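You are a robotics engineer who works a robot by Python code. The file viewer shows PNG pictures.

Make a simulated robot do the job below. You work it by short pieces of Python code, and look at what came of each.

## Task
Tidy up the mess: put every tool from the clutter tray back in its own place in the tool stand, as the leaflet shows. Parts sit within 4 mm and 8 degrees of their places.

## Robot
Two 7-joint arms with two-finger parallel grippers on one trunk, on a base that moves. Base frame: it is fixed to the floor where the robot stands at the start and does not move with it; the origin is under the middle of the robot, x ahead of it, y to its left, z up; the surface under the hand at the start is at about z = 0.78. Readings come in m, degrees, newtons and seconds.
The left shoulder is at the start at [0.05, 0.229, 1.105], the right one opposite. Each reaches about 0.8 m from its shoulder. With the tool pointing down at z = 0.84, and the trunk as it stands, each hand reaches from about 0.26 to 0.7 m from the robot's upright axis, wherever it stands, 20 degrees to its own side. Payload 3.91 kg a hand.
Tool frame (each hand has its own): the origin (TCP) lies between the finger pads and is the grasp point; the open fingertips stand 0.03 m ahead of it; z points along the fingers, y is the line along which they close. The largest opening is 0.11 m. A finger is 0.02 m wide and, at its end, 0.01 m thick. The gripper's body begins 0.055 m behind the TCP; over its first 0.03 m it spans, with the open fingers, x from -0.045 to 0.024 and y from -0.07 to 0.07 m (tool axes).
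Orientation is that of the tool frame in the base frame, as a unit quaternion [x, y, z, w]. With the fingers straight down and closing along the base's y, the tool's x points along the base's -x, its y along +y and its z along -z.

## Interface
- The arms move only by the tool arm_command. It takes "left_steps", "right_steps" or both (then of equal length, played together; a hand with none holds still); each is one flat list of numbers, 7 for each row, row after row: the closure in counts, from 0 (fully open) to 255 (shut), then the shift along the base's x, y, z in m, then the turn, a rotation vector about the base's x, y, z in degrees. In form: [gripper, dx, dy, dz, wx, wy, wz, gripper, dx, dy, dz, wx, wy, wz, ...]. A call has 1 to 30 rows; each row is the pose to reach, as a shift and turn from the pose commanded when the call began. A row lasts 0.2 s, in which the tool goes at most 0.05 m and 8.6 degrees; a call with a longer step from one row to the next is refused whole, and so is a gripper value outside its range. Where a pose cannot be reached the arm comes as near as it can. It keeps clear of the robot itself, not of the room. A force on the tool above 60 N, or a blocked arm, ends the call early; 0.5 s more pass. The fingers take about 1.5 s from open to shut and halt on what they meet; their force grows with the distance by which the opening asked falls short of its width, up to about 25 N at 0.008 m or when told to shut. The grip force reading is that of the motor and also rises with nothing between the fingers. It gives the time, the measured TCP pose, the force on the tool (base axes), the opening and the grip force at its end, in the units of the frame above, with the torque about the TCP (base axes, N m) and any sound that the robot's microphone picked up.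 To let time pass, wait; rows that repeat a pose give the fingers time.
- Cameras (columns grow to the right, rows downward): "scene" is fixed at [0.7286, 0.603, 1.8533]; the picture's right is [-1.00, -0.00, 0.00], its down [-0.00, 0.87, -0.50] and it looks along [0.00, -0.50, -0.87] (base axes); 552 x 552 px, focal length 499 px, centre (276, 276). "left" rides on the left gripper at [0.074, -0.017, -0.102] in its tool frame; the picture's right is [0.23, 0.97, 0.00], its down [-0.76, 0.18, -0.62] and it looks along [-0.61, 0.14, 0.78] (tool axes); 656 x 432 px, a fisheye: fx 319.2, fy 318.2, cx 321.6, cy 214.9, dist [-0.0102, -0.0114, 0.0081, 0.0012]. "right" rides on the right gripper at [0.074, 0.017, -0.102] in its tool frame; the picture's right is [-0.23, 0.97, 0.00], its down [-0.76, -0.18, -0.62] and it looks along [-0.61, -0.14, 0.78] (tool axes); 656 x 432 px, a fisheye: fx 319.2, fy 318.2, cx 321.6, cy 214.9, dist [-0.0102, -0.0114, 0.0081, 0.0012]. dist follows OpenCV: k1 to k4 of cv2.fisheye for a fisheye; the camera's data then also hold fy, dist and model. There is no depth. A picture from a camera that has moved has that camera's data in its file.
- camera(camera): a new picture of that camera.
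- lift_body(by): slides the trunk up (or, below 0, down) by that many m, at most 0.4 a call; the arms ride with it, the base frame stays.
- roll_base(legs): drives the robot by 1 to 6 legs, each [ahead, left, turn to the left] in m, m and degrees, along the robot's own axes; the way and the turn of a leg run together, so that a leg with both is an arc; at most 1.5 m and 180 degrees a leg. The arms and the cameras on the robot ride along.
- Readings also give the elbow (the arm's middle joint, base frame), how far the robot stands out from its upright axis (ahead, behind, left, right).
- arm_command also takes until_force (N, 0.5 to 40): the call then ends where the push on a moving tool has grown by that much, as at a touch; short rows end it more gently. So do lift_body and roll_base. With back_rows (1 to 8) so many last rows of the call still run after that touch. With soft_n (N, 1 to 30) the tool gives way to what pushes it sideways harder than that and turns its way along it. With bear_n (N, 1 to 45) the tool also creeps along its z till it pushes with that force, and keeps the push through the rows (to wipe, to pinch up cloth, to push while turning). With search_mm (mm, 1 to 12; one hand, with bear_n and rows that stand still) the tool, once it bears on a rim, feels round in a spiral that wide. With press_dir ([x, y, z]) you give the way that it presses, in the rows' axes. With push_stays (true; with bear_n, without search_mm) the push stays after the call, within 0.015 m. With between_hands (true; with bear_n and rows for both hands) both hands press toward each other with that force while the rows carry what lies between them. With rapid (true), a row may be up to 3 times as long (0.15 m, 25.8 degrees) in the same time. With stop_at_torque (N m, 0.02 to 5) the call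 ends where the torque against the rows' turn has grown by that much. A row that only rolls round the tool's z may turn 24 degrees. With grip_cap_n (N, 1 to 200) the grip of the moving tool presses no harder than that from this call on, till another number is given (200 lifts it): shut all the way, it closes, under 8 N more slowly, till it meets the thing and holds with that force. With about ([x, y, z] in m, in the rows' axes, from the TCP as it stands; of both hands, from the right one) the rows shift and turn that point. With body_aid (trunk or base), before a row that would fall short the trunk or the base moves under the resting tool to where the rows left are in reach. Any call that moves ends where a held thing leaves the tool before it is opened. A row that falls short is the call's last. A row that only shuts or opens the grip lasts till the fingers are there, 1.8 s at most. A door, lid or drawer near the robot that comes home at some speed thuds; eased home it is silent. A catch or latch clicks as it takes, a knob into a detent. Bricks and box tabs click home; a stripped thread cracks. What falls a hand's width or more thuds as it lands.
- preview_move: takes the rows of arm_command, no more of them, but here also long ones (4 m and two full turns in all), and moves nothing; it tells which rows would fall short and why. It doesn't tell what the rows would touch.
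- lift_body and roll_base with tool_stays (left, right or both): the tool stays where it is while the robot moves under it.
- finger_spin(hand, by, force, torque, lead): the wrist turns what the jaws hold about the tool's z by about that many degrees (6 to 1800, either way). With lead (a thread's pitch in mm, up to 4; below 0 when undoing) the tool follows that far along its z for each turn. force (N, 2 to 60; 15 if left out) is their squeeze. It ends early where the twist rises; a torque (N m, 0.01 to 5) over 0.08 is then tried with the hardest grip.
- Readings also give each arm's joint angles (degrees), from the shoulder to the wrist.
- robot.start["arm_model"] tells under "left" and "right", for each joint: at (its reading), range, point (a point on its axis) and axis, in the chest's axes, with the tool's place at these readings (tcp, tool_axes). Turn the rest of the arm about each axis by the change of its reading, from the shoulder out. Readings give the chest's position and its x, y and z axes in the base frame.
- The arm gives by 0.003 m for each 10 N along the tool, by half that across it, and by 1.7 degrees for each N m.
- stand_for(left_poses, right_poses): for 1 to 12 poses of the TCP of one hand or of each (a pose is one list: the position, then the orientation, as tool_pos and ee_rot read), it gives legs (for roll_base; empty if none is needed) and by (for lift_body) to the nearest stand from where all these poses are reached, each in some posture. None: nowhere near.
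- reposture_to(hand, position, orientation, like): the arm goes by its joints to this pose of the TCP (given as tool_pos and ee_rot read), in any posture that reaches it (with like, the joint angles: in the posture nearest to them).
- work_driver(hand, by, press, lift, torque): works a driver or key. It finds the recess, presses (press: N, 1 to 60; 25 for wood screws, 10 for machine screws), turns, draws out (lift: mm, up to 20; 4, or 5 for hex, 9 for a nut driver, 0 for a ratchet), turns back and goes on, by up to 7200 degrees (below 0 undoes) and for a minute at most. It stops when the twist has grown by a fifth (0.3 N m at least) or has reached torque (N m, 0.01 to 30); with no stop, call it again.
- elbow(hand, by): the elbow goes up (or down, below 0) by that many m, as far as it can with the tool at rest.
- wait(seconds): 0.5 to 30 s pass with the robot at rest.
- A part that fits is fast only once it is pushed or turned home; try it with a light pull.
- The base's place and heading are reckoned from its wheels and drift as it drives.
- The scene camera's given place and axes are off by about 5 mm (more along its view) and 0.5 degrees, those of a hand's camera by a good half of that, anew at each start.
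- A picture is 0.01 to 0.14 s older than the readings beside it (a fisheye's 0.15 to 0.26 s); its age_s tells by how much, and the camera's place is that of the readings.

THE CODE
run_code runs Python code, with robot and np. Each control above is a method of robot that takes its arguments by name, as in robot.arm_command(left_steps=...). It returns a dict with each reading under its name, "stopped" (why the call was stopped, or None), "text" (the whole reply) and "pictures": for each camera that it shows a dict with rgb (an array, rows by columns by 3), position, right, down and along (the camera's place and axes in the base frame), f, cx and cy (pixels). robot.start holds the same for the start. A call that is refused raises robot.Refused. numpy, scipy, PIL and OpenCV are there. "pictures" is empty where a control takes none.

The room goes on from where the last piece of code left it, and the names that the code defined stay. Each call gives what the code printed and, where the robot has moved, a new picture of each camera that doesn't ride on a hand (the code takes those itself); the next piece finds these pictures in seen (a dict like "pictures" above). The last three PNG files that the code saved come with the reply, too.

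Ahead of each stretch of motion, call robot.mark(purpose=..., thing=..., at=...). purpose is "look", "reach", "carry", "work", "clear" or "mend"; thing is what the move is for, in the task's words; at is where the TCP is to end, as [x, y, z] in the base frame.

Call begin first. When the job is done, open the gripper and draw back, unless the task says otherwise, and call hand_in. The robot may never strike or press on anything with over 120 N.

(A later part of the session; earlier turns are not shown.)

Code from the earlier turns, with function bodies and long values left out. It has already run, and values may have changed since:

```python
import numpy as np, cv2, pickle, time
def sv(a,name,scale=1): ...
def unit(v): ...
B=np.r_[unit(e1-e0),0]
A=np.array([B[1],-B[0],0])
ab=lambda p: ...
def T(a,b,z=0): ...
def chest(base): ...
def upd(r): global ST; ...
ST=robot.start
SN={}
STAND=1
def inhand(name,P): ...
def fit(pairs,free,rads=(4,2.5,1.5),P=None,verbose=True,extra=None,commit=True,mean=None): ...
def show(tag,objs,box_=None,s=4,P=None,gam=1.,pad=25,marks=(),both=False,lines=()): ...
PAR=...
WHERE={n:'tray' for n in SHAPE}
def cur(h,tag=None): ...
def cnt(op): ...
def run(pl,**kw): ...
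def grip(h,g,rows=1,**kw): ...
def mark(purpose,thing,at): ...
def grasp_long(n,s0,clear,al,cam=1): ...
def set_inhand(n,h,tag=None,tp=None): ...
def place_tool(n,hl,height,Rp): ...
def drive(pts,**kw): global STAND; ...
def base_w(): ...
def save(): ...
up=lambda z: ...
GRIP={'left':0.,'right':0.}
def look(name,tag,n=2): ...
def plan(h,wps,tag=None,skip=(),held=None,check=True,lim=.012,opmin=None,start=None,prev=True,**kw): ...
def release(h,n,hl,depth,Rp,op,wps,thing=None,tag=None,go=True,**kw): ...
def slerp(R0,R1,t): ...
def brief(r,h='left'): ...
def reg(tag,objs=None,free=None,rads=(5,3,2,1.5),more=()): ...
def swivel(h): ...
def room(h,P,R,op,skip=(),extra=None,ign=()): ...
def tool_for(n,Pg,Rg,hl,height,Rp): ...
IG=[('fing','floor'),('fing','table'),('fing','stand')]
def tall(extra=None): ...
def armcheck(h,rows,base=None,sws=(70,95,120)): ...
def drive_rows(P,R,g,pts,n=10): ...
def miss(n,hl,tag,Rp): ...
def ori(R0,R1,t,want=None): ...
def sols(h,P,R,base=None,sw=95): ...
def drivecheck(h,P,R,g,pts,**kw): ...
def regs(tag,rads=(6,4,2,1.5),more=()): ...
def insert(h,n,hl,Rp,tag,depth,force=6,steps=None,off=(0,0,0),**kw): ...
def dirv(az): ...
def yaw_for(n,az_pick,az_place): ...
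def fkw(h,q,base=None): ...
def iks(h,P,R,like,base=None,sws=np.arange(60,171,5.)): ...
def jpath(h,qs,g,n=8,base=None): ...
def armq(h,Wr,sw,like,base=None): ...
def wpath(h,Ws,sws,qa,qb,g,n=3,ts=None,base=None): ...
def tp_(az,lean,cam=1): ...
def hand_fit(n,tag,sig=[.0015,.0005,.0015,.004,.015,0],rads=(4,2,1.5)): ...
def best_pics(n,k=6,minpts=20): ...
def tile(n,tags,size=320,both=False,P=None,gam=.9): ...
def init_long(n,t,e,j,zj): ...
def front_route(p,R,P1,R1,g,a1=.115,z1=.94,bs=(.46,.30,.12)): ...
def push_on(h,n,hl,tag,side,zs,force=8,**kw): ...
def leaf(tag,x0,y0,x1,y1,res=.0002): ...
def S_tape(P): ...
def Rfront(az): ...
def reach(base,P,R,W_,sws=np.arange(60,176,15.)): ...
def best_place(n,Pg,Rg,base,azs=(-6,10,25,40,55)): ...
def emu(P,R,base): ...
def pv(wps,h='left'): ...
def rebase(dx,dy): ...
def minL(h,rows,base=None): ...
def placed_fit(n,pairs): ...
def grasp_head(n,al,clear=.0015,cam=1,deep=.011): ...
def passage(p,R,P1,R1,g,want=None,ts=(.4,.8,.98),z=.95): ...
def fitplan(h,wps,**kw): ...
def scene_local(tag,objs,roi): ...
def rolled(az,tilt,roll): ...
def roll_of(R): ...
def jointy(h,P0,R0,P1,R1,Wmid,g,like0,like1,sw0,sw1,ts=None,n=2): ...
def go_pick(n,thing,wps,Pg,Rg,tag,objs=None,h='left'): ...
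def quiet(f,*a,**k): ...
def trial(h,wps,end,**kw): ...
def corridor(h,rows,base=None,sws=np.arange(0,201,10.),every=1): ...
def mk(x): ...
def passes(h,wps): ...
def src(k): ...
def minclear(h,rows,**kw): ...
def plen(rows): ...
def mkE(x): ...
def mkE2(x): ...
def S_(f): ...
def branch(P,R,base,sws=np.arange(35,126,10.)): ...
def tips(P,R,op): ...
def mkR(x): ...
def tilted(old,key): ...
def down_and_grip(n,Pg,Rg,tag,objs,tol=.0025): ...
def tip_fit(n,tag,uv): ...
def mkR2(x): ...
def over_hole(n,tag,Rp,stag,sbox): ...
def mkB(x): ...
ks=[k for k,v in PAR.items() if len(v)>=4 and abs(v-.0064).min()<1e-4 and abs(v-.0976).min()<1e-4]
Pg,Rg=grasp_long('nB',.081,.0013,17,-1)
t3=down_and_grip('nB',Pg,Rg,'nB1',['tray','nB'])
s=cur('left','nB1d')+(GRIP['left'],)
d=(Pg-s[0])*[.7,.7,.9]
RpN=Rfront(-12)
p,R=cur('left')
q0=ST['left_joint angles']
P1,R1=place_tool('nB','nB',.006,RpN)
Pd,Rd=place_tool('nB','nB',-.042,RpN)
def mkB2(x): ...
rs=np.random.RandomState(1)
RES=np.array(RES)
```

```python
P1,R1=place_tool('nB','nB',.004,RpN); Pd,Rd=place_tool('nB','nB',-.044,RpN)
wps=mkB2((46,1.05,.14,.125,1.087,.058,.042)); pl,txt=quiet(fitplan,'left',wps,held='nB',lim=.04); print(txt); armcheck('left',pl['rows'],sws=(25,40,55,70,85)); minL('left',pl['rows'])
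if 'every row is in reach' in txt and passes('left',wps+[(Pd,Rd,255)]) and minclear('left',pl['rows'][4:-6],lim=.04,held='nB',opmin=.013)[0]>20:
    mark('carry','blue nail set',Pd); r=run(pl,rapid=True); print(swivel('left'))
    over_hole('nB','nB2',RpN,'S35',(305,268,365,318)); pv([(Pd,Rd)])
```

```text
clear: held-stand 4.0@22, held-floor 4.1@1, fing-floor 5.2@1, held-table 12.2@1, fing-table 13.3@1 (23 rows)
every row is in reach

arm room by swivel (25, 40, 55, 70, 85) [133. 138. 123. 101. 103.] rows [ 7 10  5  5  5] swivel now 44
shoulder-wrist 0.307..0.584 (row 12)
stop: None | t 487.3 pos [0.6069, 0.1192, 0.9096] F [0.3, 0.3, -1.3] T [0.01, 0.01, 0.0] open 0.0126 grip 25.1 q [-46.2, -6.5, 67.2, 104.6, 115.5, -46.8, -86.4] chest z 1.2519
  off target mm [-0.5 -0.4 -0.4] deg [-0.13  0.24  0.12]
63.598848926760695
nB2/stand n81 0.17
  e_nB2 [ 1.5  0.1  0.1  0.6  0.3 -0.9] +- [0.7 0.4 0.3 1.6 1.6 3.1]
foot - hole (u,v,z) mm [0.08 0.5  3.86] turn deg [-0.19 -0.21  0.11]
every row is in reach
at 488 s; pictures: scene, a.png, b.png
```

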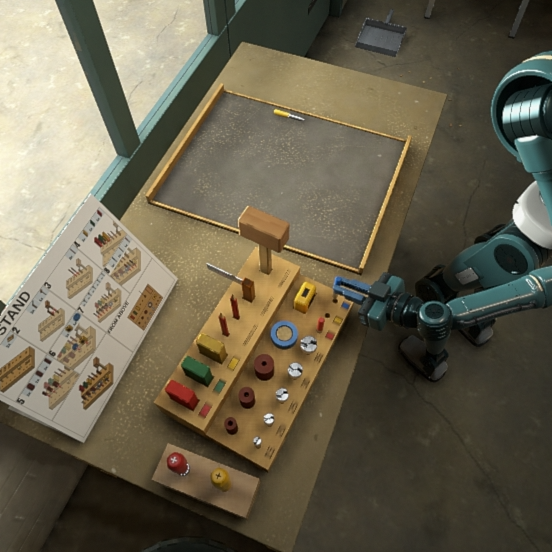

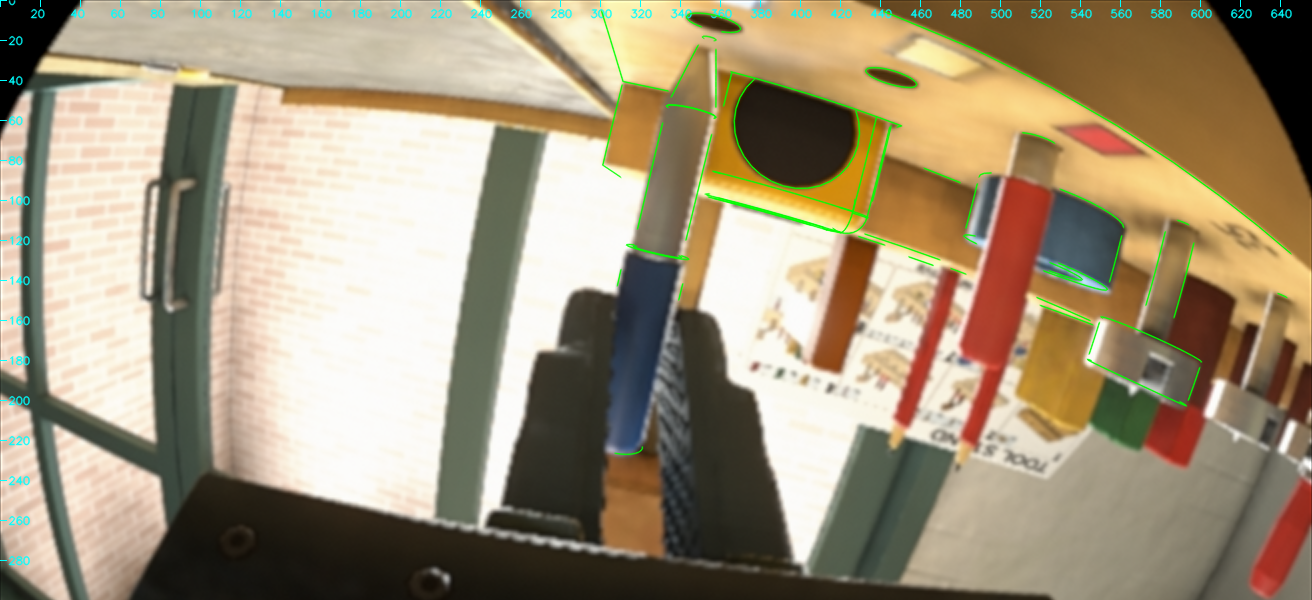

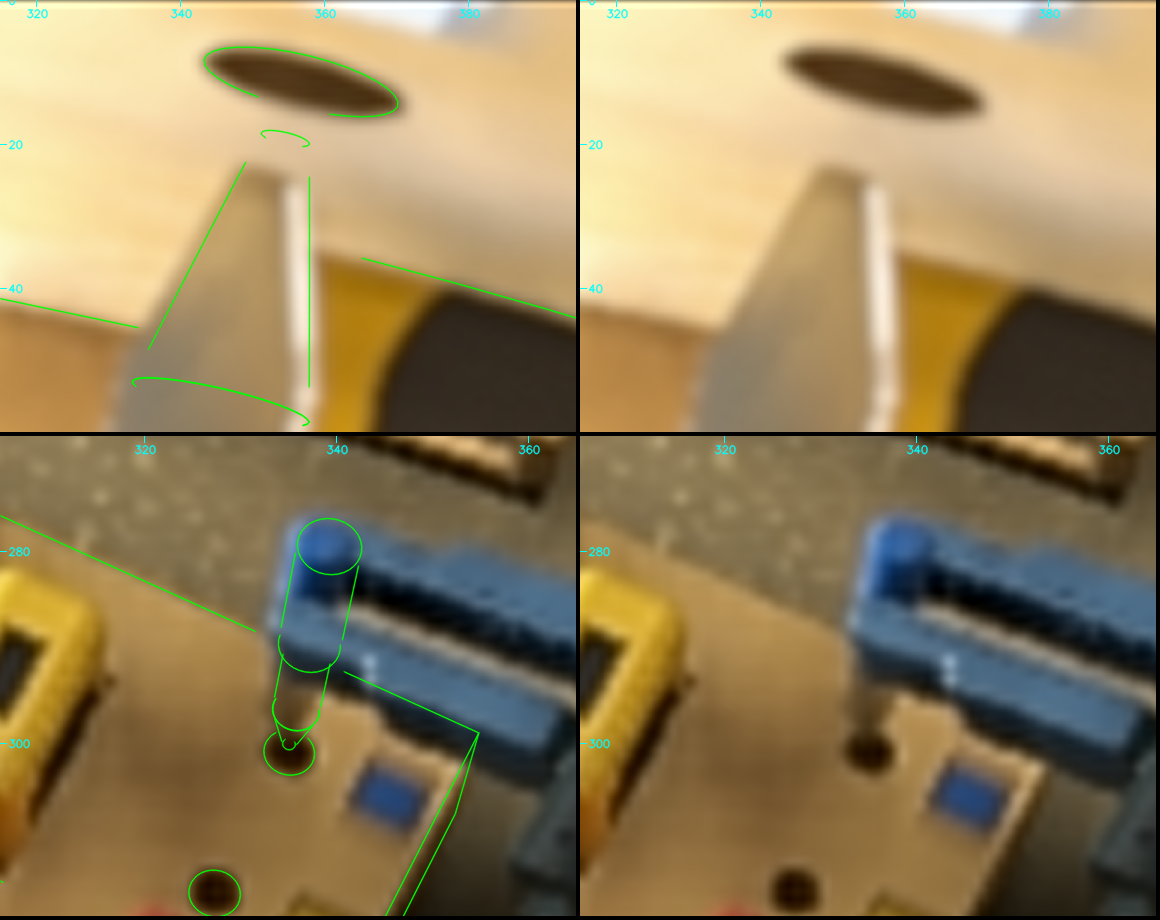

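```python
steps=[.001,-.003,-.007,-.011,-.015,-.019,-.023,-.027,-.031,-.034,-.037,-.039,-.041,-.043,-.045,-.047]
r=insert('left','nB','nB',RpN,'nB2',.04,force=7,steps=steps); print(r['stopped'])
look('left','nB3',3); PAR['e_nB3']=PAR['e_nB2'].copy(); regs('nB3',rads=(6,4,3,2,1.5)); dd=miss('nB','nB','nB3',RpN); sv(show('nB3',['stand','nB','nR','tape'],(0,0,656,300),2),'a.png')
```

```text
clear: all over 8 mm (7 rows)
stop: stopped in row 15 (left hand): the force on the tool changed by as much as was asked; the  | t 491.4 pos [0.6062, 0.1199, 0.8667] F [-0.7, 0.0, 0.4] T [0.02, 0.0, -0.04] open 0.0126 grip 24.8 q [-43.5, -5.4, 64.3, 95.9, 120.1, -47.3, -96.7] chest z 1.2516
  off target mm [-1.2  0.3  7.7] deg [-0.07 -0.2   0.26]
foot height mm -39.2
stopped in row 15 (left hand): the force on the tool changed by as much as was asked; the commanded pose now lies on the row's line, as far along as the tool got
nB3/stand n51 0.40
  e_nB3 [ 0.7  0.6 -1.1 -3.4  2.1 -0.5] +- [0.5 0.4 0.2 2.3 3.7 2.4]
foot - hole (u,v,z) mm [ -0.14  -0.73 -40.35] turn deg [ 0.23 -0.17  0.2 ]
at 491 s; pictures: scene, a.png
```

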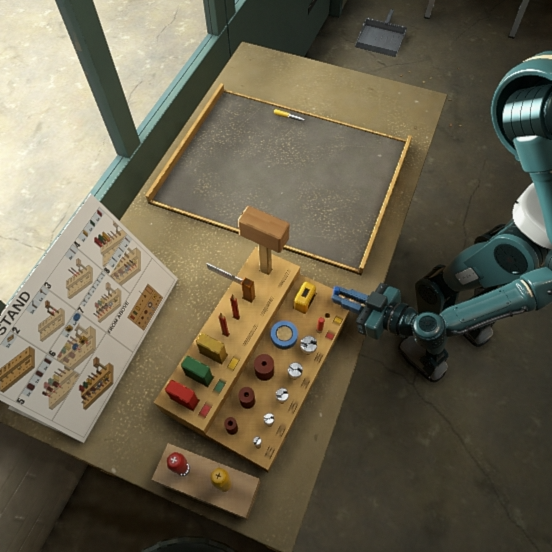

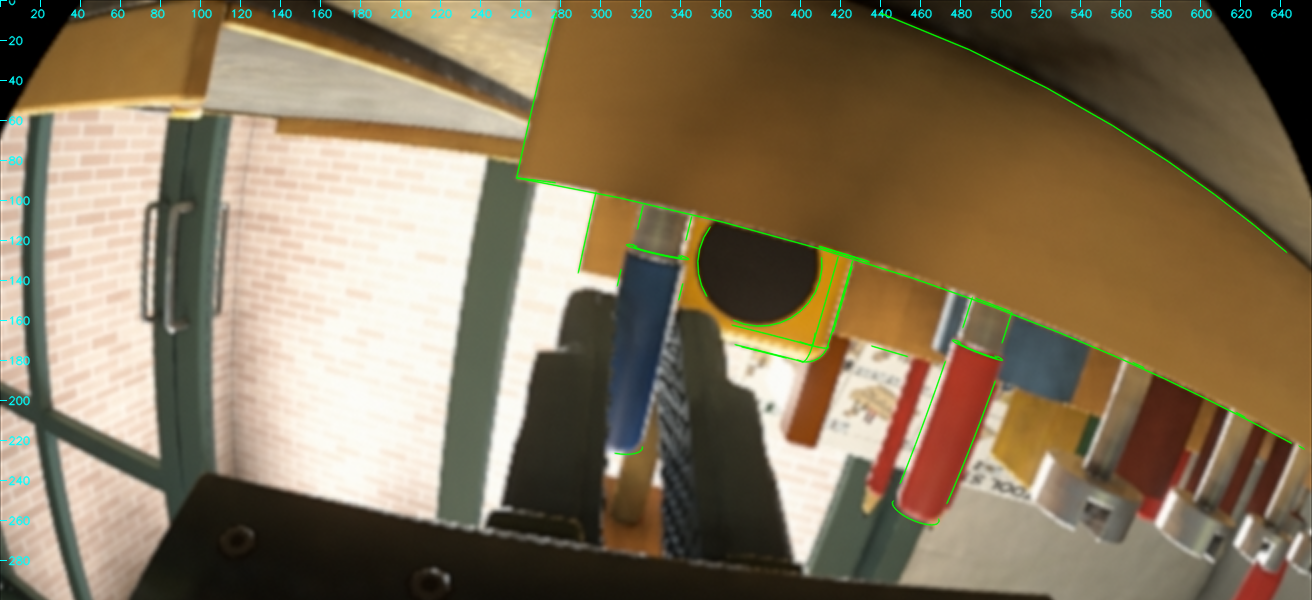

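```python
p,R=cur('left'); back=-unit(R[:,2]*[1,1,0])
r=release('left','nB','nB',.0403,RpN,.026,[up(.02)+back*.028,up(.075)+back*.035],'blue nail set'); save()
look('left','nB4',3); regs('nB4'); sv(show('nB4',['stand','nB','nR','tape'],(0,0,656,300),2),'a.png')
W_=tall(); out=[]
for al in (4,8):
    Pg,Rg=grasp_long('nY',.081,.0013,al,-1); PL=[tool_for('nY',Pg,Rg,'nY',z,Rfront(az)) for az in (0,10) for z in (-.042,.04)]
    print(al,[room('left',*x,.024,skip=('nY',),ign=[('fing','nR'),('fing','nB'),('fing','stand')]) for x in PL[::2]],[room('left',*x,.024,skip=('nY',)) for x in PL[::2]])
    for b in (-.12,-.16,-.2,-.24):
        for psi in (-50,-58,-66):
            for hh in (.02,.06,.10,.148):
                base=(-.312,b,psi,hh); k=branch(Pg,Rg,base); pl_=[branch(*x,base) for x in PL]
                if k[0]>4 and k[1]>36 and min(x[0] for x in pl_[:2])>=3 and pl_[0][1]>34: print('  ',base,k,pl_)
```

```text
clear: fing-nB 5.3@1 (6 rows)
stop: None | t 493.2 pos [0.576, 0.1382, 0.9413] F [0.3, -0.1, 0.4] T [-0.03, 0.02, -0.01] open 0.0257 grip 0.1 q [-53.7, -9.5, 68.3, 109.0, 122.7, -47.6, -88.0] chest z 1.2516
  off target mm [-0.7 -0.5 -0.4] deg [-0.  0. -0.]
nB4/stand n87 0.13
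  e_nB4 [ 1.9 -0.6 -2.7  0.5  0.8 -0. ] +- [0.6 0.5 0.4 1.5 1.7 2.2]
4 [(26.5, 'cam', 'table'), (19.3, 'cam', 'table')] [(12.0, 'fing', 'nB'), (9.1, 'fing', 'nB')]
   (-0.312, -0.16, -58, 0.02) (10, 44) [(5, 78), (3, 89), (1, 88), (1, 99)]
   (-0.312, -0.16, -58, 0.06) (10, 38) [(5, 71), (3, 85), (2, 81), (1, 94)]
   (-0.312, -0.16, -66, 0.1) (10, 41) [(4, 51), (3, 69), (3, 64), (1, 80)]
   (-0.312, -0.2, -50, 0.02) (10, 38) [(5, 76), (4, 87), (4, 86), (4, 96)]
   (-0.312, -0.2, -58, 0.02) (10, 49) [(4, 66), (3, 78), (4, 78), (3, 89)]
   (-0.312, -0.2, -58, 0.06) (10, 44) [(4, 58), (4, 73), (4, 70), (4, 84)]
   (-0.312, -0.2, -58, 0.1) (10, 37) [(4, 47), (4, 67), (4, 61), (4, 78)]
   (-0.312, -0.2, -66, 0.02) (9, 56) [(4, 54), (3, 68), (3, 68), (2, 80)]
   (-0.312, -0.2, -66, 0.06) (10, 52) [(4, 44), (4, 62), (4, 60), (2, 75)]
   (-0.312, -0.24, -50, 0.02) (10, 44) [(4, 63), (3, 75), (4, 75), (4, 86)]
   (-0.312, -0.24, -50, 0.06) (10, 38) [(4, 54), (4, 70), (4, 67), (4, 81)]
   (-0.312, -0.24, -58, 0.02) (10, 53) [(4, 51), (3, 65), (4, 65), (3, 77)]
   (-0.312, -0.24, -58, 0.06) (10, 48) [(4, 40), (3, 59), (4, 57), (4, 72)]
8 [(33.1, 'cam', 'table'), (27.2, 'cam', 'table')] [(11.9, 'fing', 'nB'), (9.0, 'fing', 'nB')]
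   (-0.312, -0.2, -58, 0.02) (10, 41) [(4, 69), (3, 80), (5, 80), (3, 90)]
   (-0.312, -0.2, -66, 0.02) (10, 49) [(4, 58), (3, 69), (3, 71), (2, 81)]
   (-0.312, -0.2, -66, 0.06) (10, 44) [(5, 49), (3, 64), (5, 63), (2, 77)]
   (-0.312, -0.24, -58, 0.02) (10, 45) [(4, 54), (3, 67), (4, 68), (3, 79)]
   (-0.312, -0.24, -58, 0.06) (10, 40) [(5, 45), (3, 61), (4, 60), (4, 74)]
at 493 s; pictures: scene, a.png
```

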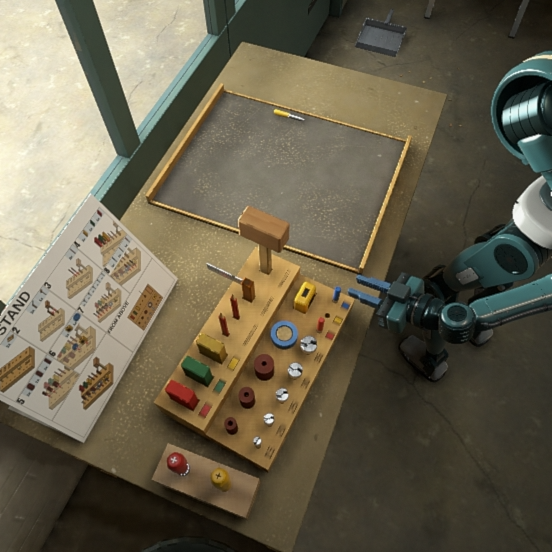

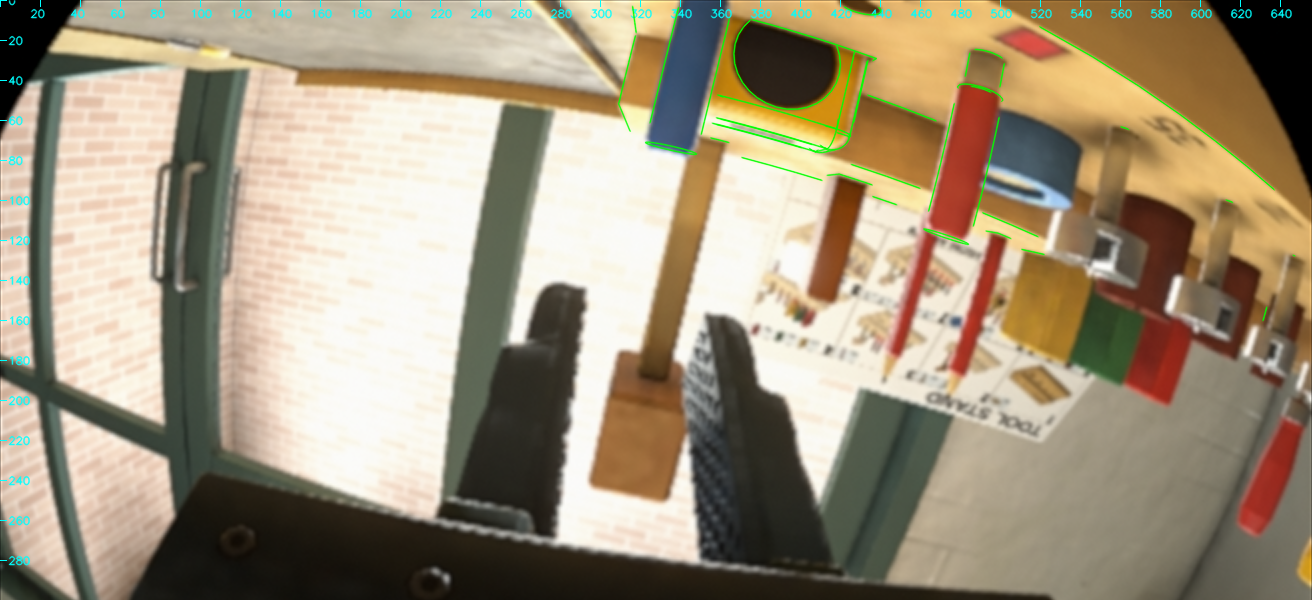

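```python
S3=(-.313,-.215,-59); Pg,Rg=grasp_long('nY',.081,.0013,5,-1); print(branch(Pg,Rg,S3+(.06,)),[branch(*tool_for('nY',Pg,Rg,'nY',z,Rfront(-2)),S3+(.06,)) for z in (-.042,.01,.07)])
p,R=cur('left'); _,txt=quiet(drivecheck,'left',p,R,GRIP['left'],[S3],lim=.06); print(txt)
mc=minclear('left',drive_rows(p,R,GRIP['left'],[S3],n=20),lim=.06)[0]
if mc>25:
    mark('reach','yellow nail set',Pg)
    drive([S3]); look('left','nY0',3); look('scene','S36',3)
    sv(show('nY0',['tray','nY'],(0,0,656,432),2),'a.png')
```

```text
(10, 45) [(4, 48), (4, 60), (3, 69)]
base to bench min 0.307
clear: fing-nB 39.9@1, body-nB 56.1@4 (10 rows)
arm room on the way [139. 139. 139.]

base to bench min 0.307
legs [[0.0824, -0.0787, -26.51]]
stop None base (-0.315, -0.213, -58.5, 0.149) chest z 1.2529
   stops so far : 1
at 495 s; pictures: scene, a.png
```

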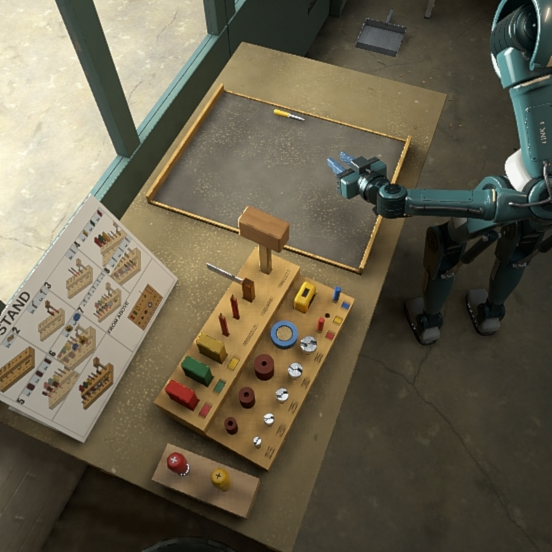

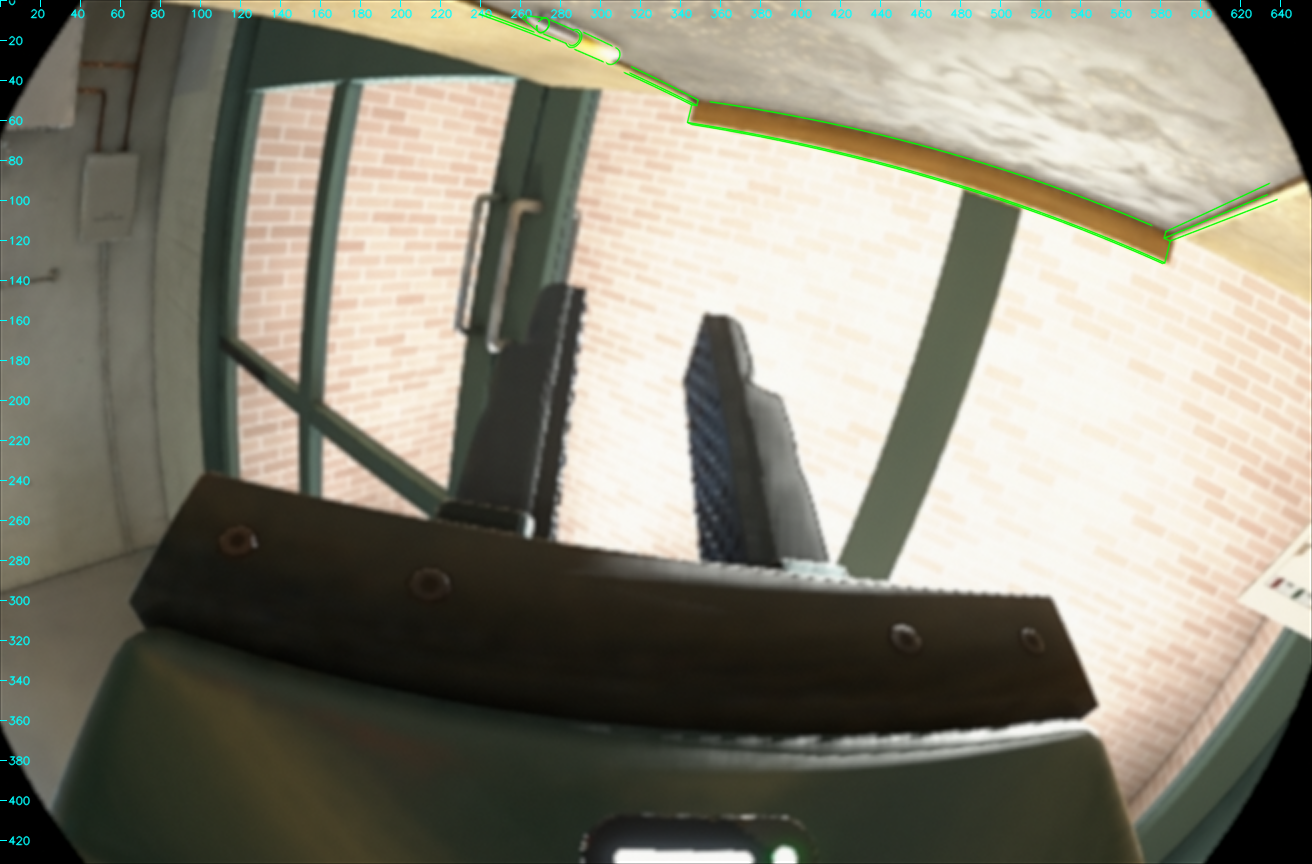

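```python
DZ=base_w()[3]-.06; g=GRIP['left']; p,R=cur('left'); Pe=Pg+up(DZ+.028); print(ab(p),roll_of(R),ab(Pe),Pe[2],ori(R,Rg,None)); sols('left',Pe,Rg,sw=65)
wps=[(p*.5+Pe*.5+up(.0),slerp(R,Rg,.6),g),(Pe,Rg,g)]
pl,txt=quiet(fitplan,'left',wps,lim=.06); print(txt); armcheck('left',pl['rows'],sws=(25,40,55,70,85)); minL('left',pl['rows']); print(passes('left',wps+[(Pe-up(.03),Rg,g)]))
print([room('left',Pg,Rg,op,skip=('nY',),ign=IG) for op in (.022,.024,.026)])
```

```text
[0.182 0.007] (-38, 73, 180) [ 0.44  -0.248] 0.9381303553950378 (np.float64(-39.32465155252416), np.float64(77.15751546690758))
[[42, 61, -28, 47, 65, -92, 32], [42, 61, -28, 47, -115, 92, -148]]
clear: all over 60 mm (14 rows)
every row is in reach

arm room by swivel (25, 40, 55, 70, 85) [129. 160. 180. 180. 180.] rows [7 7 1 1 1] swivel now 72
shoulder-wrist 0.328..0.575 (row 5)
True
[(4.3, 'fing', 'tray'), (3.3, 'fing', 'tray'), (2.3, 'fing', 'tray')]
at 495 s; pictures: scene
```

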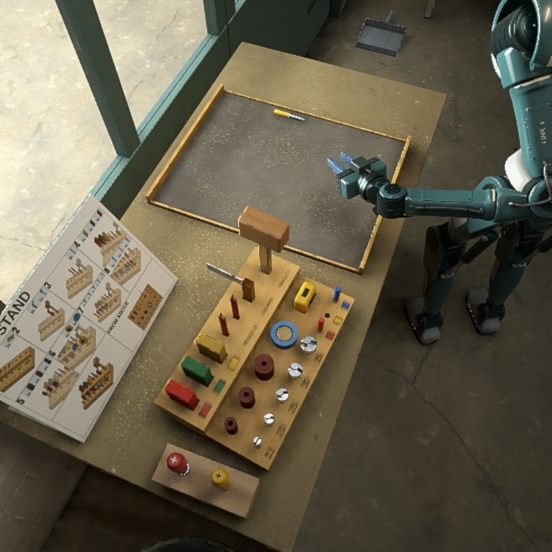

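```python
g=cnt(.022); wps=[(p*.5+Pe*.5,slerp(R,Rg,.6),g),(Pe,Rg,g)]; pl,txt=quiet(fitplan,'left',wps,lim=.06)
r=run(pl,rapid=True); print(swivel('left'))
look('left','nY1',3); reg('nY1',['tray','nY'],free={'D%d'%STAND:[.005,.005,.01]},rads=(8,5,3,2)); print(base_w()); p,R=cur('left'); print(np.round((p-Pg)*1e3,1))
sv(show('nY1',['tray','nY'],(0,0,656,300),2),'a.png')
if not r['stopped'] and np.abs((p-Pg)[:2]).max()<.012:
    r=upd(robot.lift_body(by=-round(DZ,3))); brief(r); print(base_w())
    look('left','nY2',3); reg('nY2',['tray','nY'],free={'e_nY2':[.0015,.0015,.001,.002,.002,.002]},rads=(6,4,3,2)); print(np.round((cur('left','nY2')[0]-Pg)*1e3,1))
    sv(show('nY2',['tray','nY'],(0,0,656,300),2),'b.png')
```

```text
stop: None | t 499.0 pos [0.7587, -0.5329, 0.9383] F [0.3, -0.8, 0.0] T [0.02, 0.0, -0.01] open 0.0224 grip 0.0 q [35.8, 56.6, -10.0, 49.2, 52.9, -97.6, 30.0] chest z 1.2528
  off target mm [0.1 0.2 0.2] deg [ 0.12  0.11 -0.03]
51.97699631642895
nY1/tray n17 0.17; nY1/nY n46 0.44
  D14 [-23.8 -15.9  -7.8] +- [0.3 0.8 1.1]
(-0.313, -0.217, -58.6, 0.149)
[  0.3  -5.3 117.2]
stop: None | t 500.7 pos [0.7601, -0.5335, 0.8505] F [0.4, 0.3, -0.7] T [0.02, 0.01, 0.03] open 0.0224 grip 0.2 q [36.1, 56.9, -11.0, 48.9, 53.7, -97.1, 30.1] chest z 1.1664
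(-0.313, -0.217, -58.6, 0.063)
nY2/tray n22 0.17; nY2/nY n54 0.86
  e_nY2 [-0.4  1.2 -0.3 -1.2  1.2  0.5] +- [0.3 0.2 0.6 1.7 1.7 1. ]
[ 1.2 -4.5 29.4]
at 501 s; pictures: scene, a.png, b.png
```

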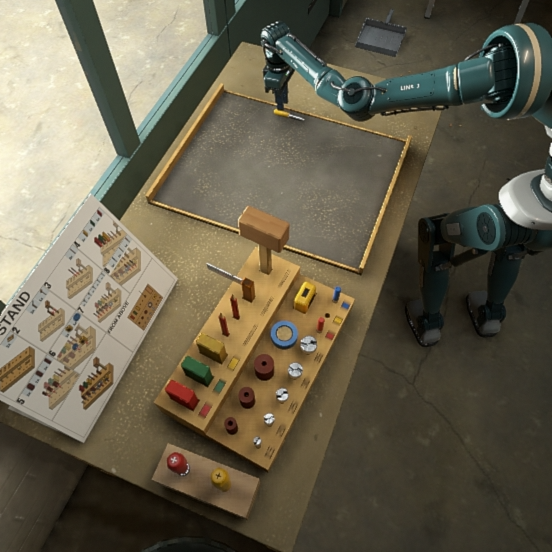

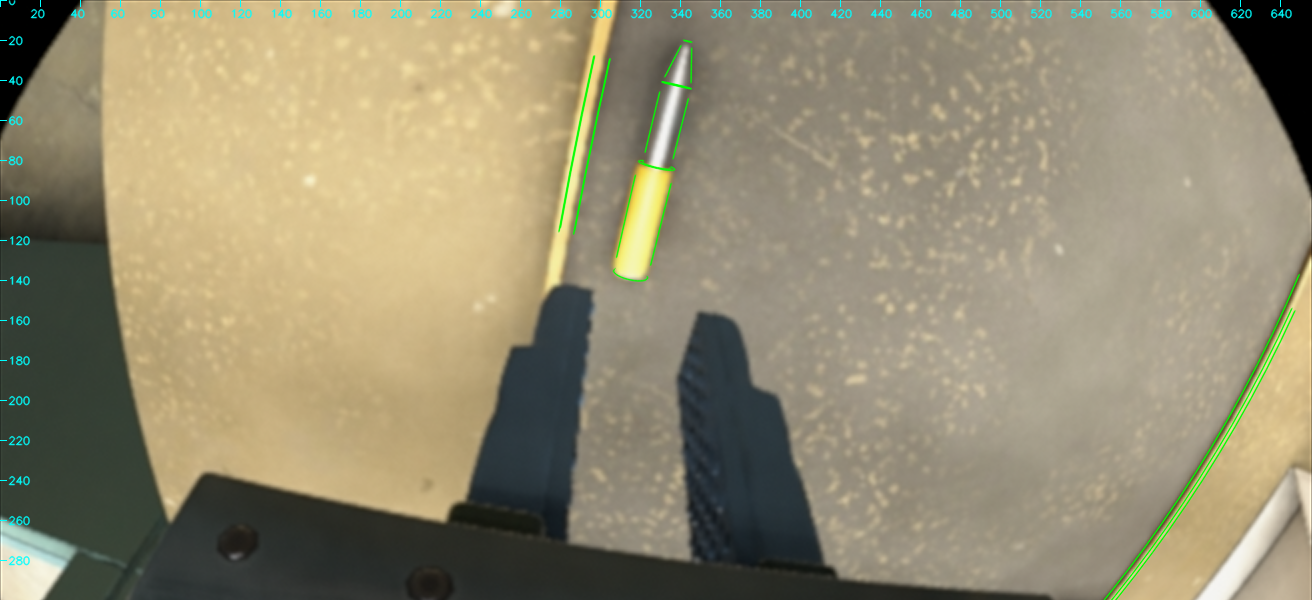

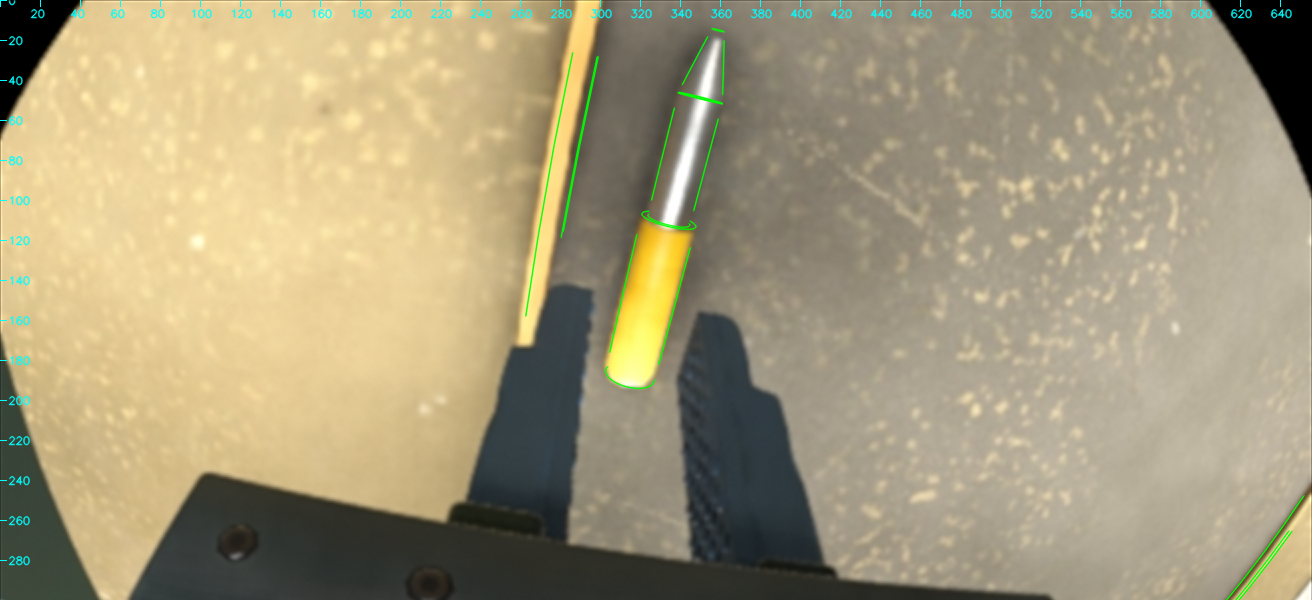

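```python
fit([('nY2','nY')],{'p_nY':[.002,.002,.03]},rads=(4,3,2,1.5))
Pg,Rg=grasp_long('nY',.080,.0013,5,-1); print(np.round((cur('left','nY2')[0]-Pg)*1e3,1)); g=GRIP['left']
pl=plan('left',[(Pg+up(.016),Rg,g,.35),(Pg,Rg,g,.25)],tag='nY2',blend=2,hold=1); r=run(pl,until_force=5); t2='nY2d'
look('left',t2,3); PAR['e_'+t2]=PAR['e_nY2'].copy(); reg(t2,['nY'],free={'e_'+t2:[.0015,.0015,.001,.001,.001,.002]},rads=(6,4,2,1.5))
p,R=cur('left',t2); d=Pg-p; print('left to go (tool axes)',np.round(R.T@d*1e3,1),'z',round(d[2]*1e3,1), 'raw z',round((Pg-cur('left')[0])[2]*1e3,1)); sv(show(t2,['nY','tray'],(160,0,500,290),3),'a.png')
```

```text
nY2/nY n50 0.75
  p_nY [ 664.  -521.3 -386.2] +- [0.3 0.3 4.8]
[ 2.2 -4.8 29.4]
clear: fing-floor 1.3@5, fing-nY 3.9@4, fing-tray 4.1@5, fing-table 9.4@5 (6 rows)
every row is in reach
stop: None | t 502.6 pos [0.7578, -0.5274, 0.8208] F [0.1, 0.3, -0.5] T [-0.01, 0.0, 0.07] open 0.0224 grip 0.1 q [33.3, 55.6, -10.6, 47.3, 53.7, -93.5, 29.2] chest z 1.1664
  off target mm [ 0.4 -0.1 -0.3] deg [0.01 0.13 0.23]
nY2d/nY n48 0.54
  e_nY2d [-0.8  0.2  0.6 -0.  -0.  -0.1] +- [0.4 0.1 0.7 1.  1.  1.8]
left to go (tool axes) [-0.6 -0.   0.3] z -0.4 raw z 0.3
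at 503 s; pictures: scene, a.png
```

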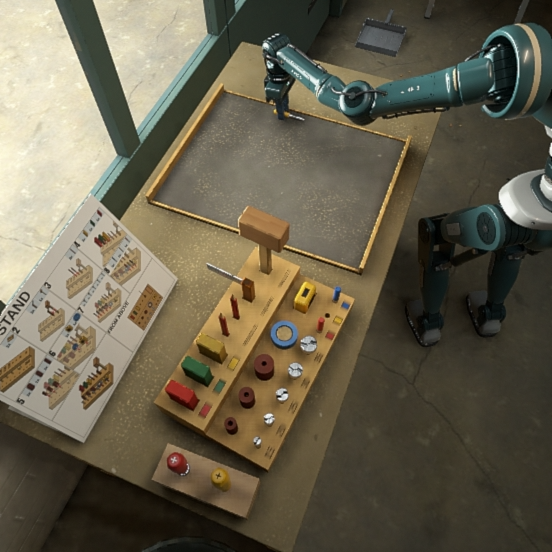

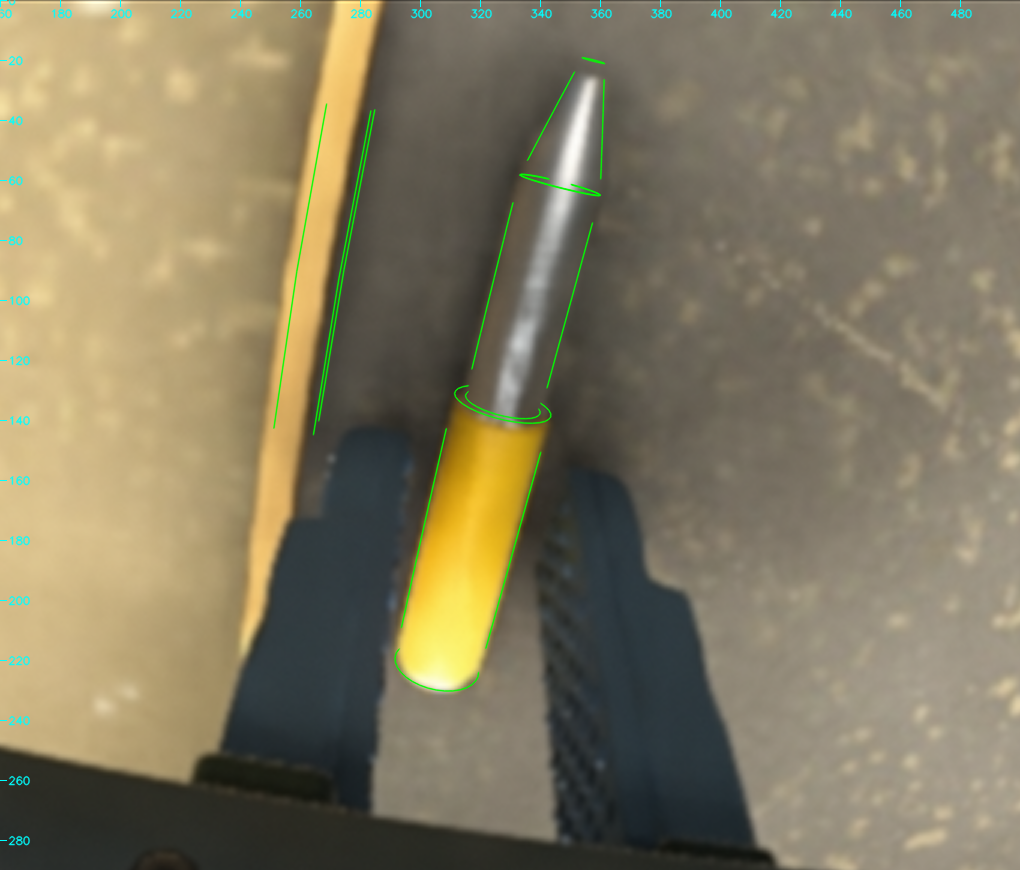

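```python
grip('left',255); t3='nY2g'; WHERE['nY']='tray'; set_inhand('nY','left','nY2d'); look('left',t3,3); PAR['e_'+t3]=PAR['e_nY2d'].copy(); print(SN[t3]['where']['nY'])
PAR['h_nY']=np.array([0,.0004,0,0,0,.008]); hand_fit('nY',t3,sig=[.001,.0005,.0005,.005,.002,.01],rads=(3,2,1.5)); sv(show(t3,['nY'],(260,0,400,240),3.5,both=True),'b.png')
W_=tall(); RpY=Rfront(-3); p,R=cur('left'); q0=ST['left_joint angles']; P1,R1=place_tool('nY','nY',.004,RpY); Pd,Rd=place_tool('nY','nY',-.044,RpY)
print(room('left',Pd,Rd,.024,skip=('nY',)),room('left',Pd,Rd,.024,skip=('nY',),ign=[('fing','nR'),('fing','nB'),('fing','stand')])); sols('left',Pd,Rd,sw=50); sols('left',P1,R1,sw=50); print(ab(P1),P1[2],ab(P1-R1[:,2]*.19),branch(Pd,Rd,base_w()))
c,Rc=chest(base_w()); S=c+Rc@[.05,.229,0]; print('shoulder',ab(S),S[2],'wrist',ab(p-R[:,2]*.19),(p-R[:,2]*.19)[2])
```

```text
stop: None | t 503.4 pos [0.7578, -0.5274, 0.8209] F [-0.1, 0.5, -0.1] T [0.0, 0.02, 0.0] open 0.0123 grip 25.5 q [33.4, 55.6, -10.6, 47.3, 53.7, -93.5, 29.2] chest z 1.1664
left
nY2g/nY n30 0.25
  h_nY [ 0.1  0.1  0.   0.3 -0.  -0.2] +- [0.3 0.2 0.5 5.  2.  4.8]
(12.0, 'fing', 'nB') (28.9, 'cam', 'table')
[[-47, 4, 112, 45, 131, -77, -104], [-47, 4, 112, 45, -49, 77, 76]]
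[[-48, 0, 114, 57, 130, -74, -95], [-48, 0, 114, 57, -50, 74, 85]]
[0.071 0.347] 0.9019991016698776 [-0.118  0.356] (4, 45)
shoulder [-0.091 -0.14 ] 1.1663999999999999 wrist [ 0.456 -0.248] 1.0101406985573271
at 503 s; pictures: scene, b.png
```

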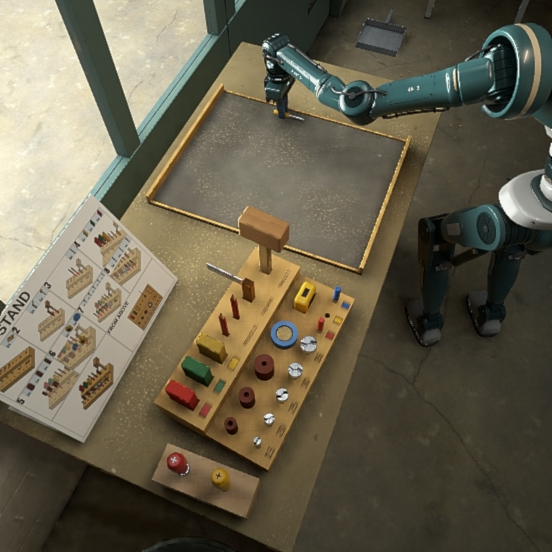

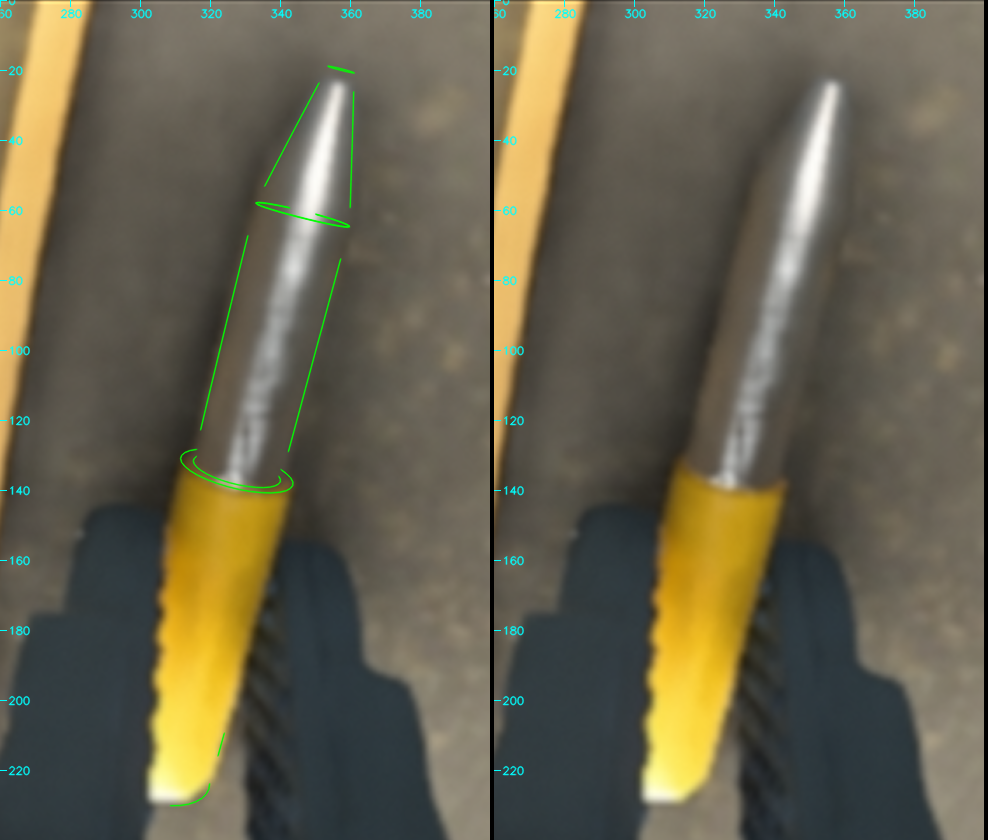

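```python
def mkY2(x):
    sw1,pw,a2,z2,a3,z3,z0,da,dz=x
    Wm=[T(a2,-.02,z2),T(a3,.20,z3)]
    wj,_=quiet(jointy,'left',p+up(z0)-A*.015+B*.01,R,P1+up(dz)-A*da-B*.005,R1,Wm,255,q0,[-50,0,112,62,128,-72,-92],52,sw1,1-(1-np.linspace(0,1,4))**pw,3)
    return [(p+up(z0*.7),R,255,.8)]+wj+[(P1+up(.022),R1,255,.7),(P1,R1,255,.5)]
rs=np.random.RandomState(1); RES=[]
for i in range(60):
    x=rs.uniform([40,.8,.18,1.02,-.06,.98,.05,.01,.04],[65,1.8,.30,1.08,.06,1.06,.07,.045,.075]); w_=mkY2(x); ok=passes('left',w_+[(Pd,Rd,255)])
    pl,_=quiet(fitplan,'left',w_,check=False); mc=minclear('left',pl['rows'][4:-5],lim=.04,held='nY',opmin=.013)[0] if ok else -1
    RES.append(np.r_[x,ok,mc,plen(pl['rows']),len(pl['rows'])])
RES=np.array(RES); print(RES[:,9].mean()); print(RES[RES[:,10].argsort()][-20:])
```

```text
1.0
[[ 60.66    1.654   0.192   1.059   0.024   1.029   0.066   0.011   0.067   1.     12.9     0.882 169.     30.   ]
 [ 55.743   1.01    0.27    1.024  -0.029   1.044   0.054   0.032   0.058   1.     13.      0.827 141.     27.   ]
 [ 43.482   1.607   0.228   1.03    0.051   1.008   0.065   0.035   0.071   1.     13.1     0.862 160.     29.   ]
 [ 49.415   1.774   0.253   1.07    0.009   1.03    0.056   0.031   0.066   1.     13.6     0.848 165.     30.   ]
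 [ 59.941   1.68    0.288   1.06   -0.028   1.      0.067   0.028   0.068   1.     13.8     0.85  169.     29.   ]
 [ 45.72    1.464   0.24    1.051  -0.039   1.026   0.07    0.039   0.061   1.     14.2     0.854 153.     29.   ]
 [ 50.354   0.85    0.244   1.06    0.002   1.056   0.062   0.042   0.045   1.     14.3     0.816 130.     27.   ]
 [ 63.689   1.021   0.212   1.025  -0.009   0.989   0.063   0.038   0.064   1.     14.5     0.861 153.     28.   ]
 [ 41.114   0.907   0.207   1.063   0.007   0.981   0.051   0.044   0.06    1.     14.7     0.836 136.     27.   ]
 [ 43.51    0.998   0.276   1.078  -0.022   1.035   0.068   0.041   0.043   1.     14.7     0.818 134.     27.   ]
 [ 55.429   1.127   0.243   1.073  -0.017   1.053   0.062   0.011   0.073   1.     14.9     0.835 141.     27.   ]
 [ 53.821   1.642   0.195   1.037   0.01    1.058   0.061   0.011   0.068   1.     15.1     0.883 165.     30.   ]
 [ 52.256   1.399   0.182   1.056  -0.008   1.045   0.056   0.041   0.06    1.     15.2     0.875 154.     29.   ]
 [ 57.272   1.797   0.201   1.028   0.052   1.036   0.051   0.036   0.066   1.     15.7     0.894 175.     29.   ]
 [ 63.076   1.512   0.195   1.021  -0.057   0.982   0.055   0.04    0.059   1.     16.3     0.884 170.     30.   ]
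 [ 64.4     1.702   0.251   1.022  -0.049   0.985   0.059   0.023   0.074   1.     16.7     0.866 174.     29.   ]
 [ 44.6     1.588   0.253   1.023  -0.01    1.034   0.068   0.01    0.074   1.     18.      0.848 156.     29.   ]
 [ 44.336   0.919   0.278   1.029  -0.028   1.046   0.056   0.044   0.049   1.     18.4     0.82  133.     27.   ]
 [ 58.293   1.06    0.211   1.058  -0.019   1.044   0.059   0.037   0.075   1.     22.1     0.86  143.     28.   ]
 [ 52.984   1.585   0.183   1.039   0.045   1.048   0.061   0.04    0.073   1.     22.6     0.907 165.     30.   ]]
at 503 s; pictures: scene
```

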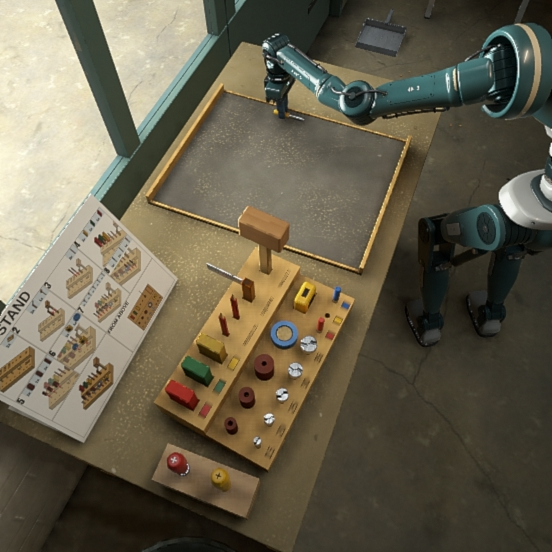

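```python
wps=mkY2((52,1.0,.25,1.05,-.03,1.05,.06,.04,.072)); pl,txt=quiet(fitplan,'left',wps,held='nY',lim=.04); print(txt); armcheck('left',pl['rows'],sws=(25,40,55,70,85)); minL('left',pl['rows']); print(passes('left',wps+[(Pd,Rd,255)]))
for P,R_,*_ in wps: f=P+R_@inhand('nY',PAR)[0]; print(ab(P),round(P[2],3),roll_of(R_),ab(f),round(f[2],3))
```

```text
clear: held-floor 2.4@1, held-stand 4.0@27, fing-floor 4.0@1, fing-tray 9.1@1, held-table 10.5@1, fing-table 12.1@1, fing-nR 18.7@27, held-tray 19.1@1, fing-nB 19.2@27, held-nB 22.8@22, held-nR 27.9@27 (28 rows)
every row is in reach

arm room by swivel (25, 40, 55, 70, 85) [ 54.  87. 131. 145. 145.] rows [ 9  9  9 27 27] swivel now 54
shoulder-wrist 0.327..0.579 (row 12)
True
[ 0.439 -0.248] 0.863 (180, 5, 0) [ 0.367 -0.247] 0.838
[ 0.369 -0.202] 0.877 (-103, 11, 95) [ 0.301 -0.186] 0.845
[ 0.307 -0.162] 0.88 (-95, 21, 115) [ 0.246 -0.14 ] 0.84
[ 0.252 -0.119] 0.888 (-89, 31, 127) [ 0.196 -0.1  ] 0.839
[ 0.188 -0.068] 0.907 (-75, 41, 140) [ 0.14 -0.06] 0.848
[0.145 0.005] 0.929 (-56, 50, 152) [ 0.11  -0.001] 0.862
[0.103 0.106] 0.951 (-35, 59, 162) [0.084 0.093] 0.878
[0.086 0.173] 0.96 (-26, 68, 169) [0.083 0.159] 0.885
[0.063 0.251] 0.968 (-16, 77, 175) [0.076 0.242] 0.894
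[0.031 0.342] 0.974 (-3, 85, -180) [0.056 0.34 ] 0.902
[0.071 0.347] 0.924 (-3, 85, -180) [0.096 0.345] 0.852
[0.071 0.347] 0.902 (-3, 85, -180) [0.096 0.345] 0.83
at 503 s; pictures: scene
```

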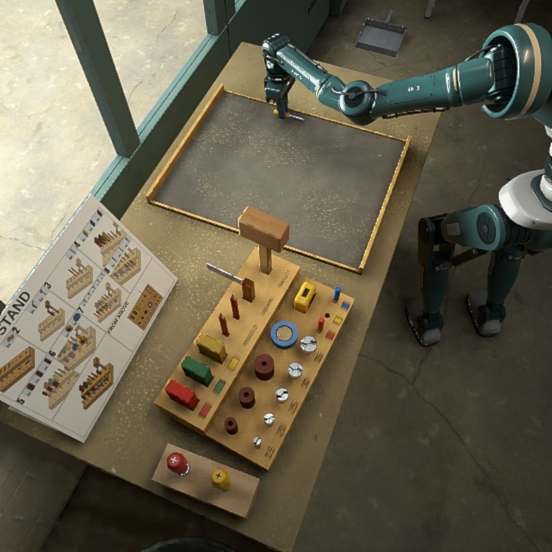

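```python
mark('carry','yellow nail set',Pd); r=run(pl,rapid=True); print(swivel('left'))
over_hole('nY','nY3',RpY,'S37',(298,282,358,332)); pv([(Pd,Rd)])
```

```text
stop: None | t 510.0 pos [0.6234, 0.1578, 0.9022] F [-0.2, 0.3, -0.5] T [-0.03, -0.01, 0.0] open 0.0122 grip 25.1 q [-47.6, 0.7, 117.8, 55.7, 126.7, -76.0, -94.2] chest z 1.1625
  off target mm [-0.3 -0.9  0.2] deg [ 0.03 -0.22 -0.  ]
46.21718370900068
nY3/stand n39 0.17
  e_nY3 [ 1.5  1.6 -0.7  0.9  0.8 -0.4] +- [2.2 1.2 0.3 1.4 2.9 4.9]
foot - hole (u,v,z) mm [-1.24  0.6   3.59] turn deg [ 0.03  0.09 -0.09]
every row is in reach
at 511 s; pictures: scene, a.png, b.png
```

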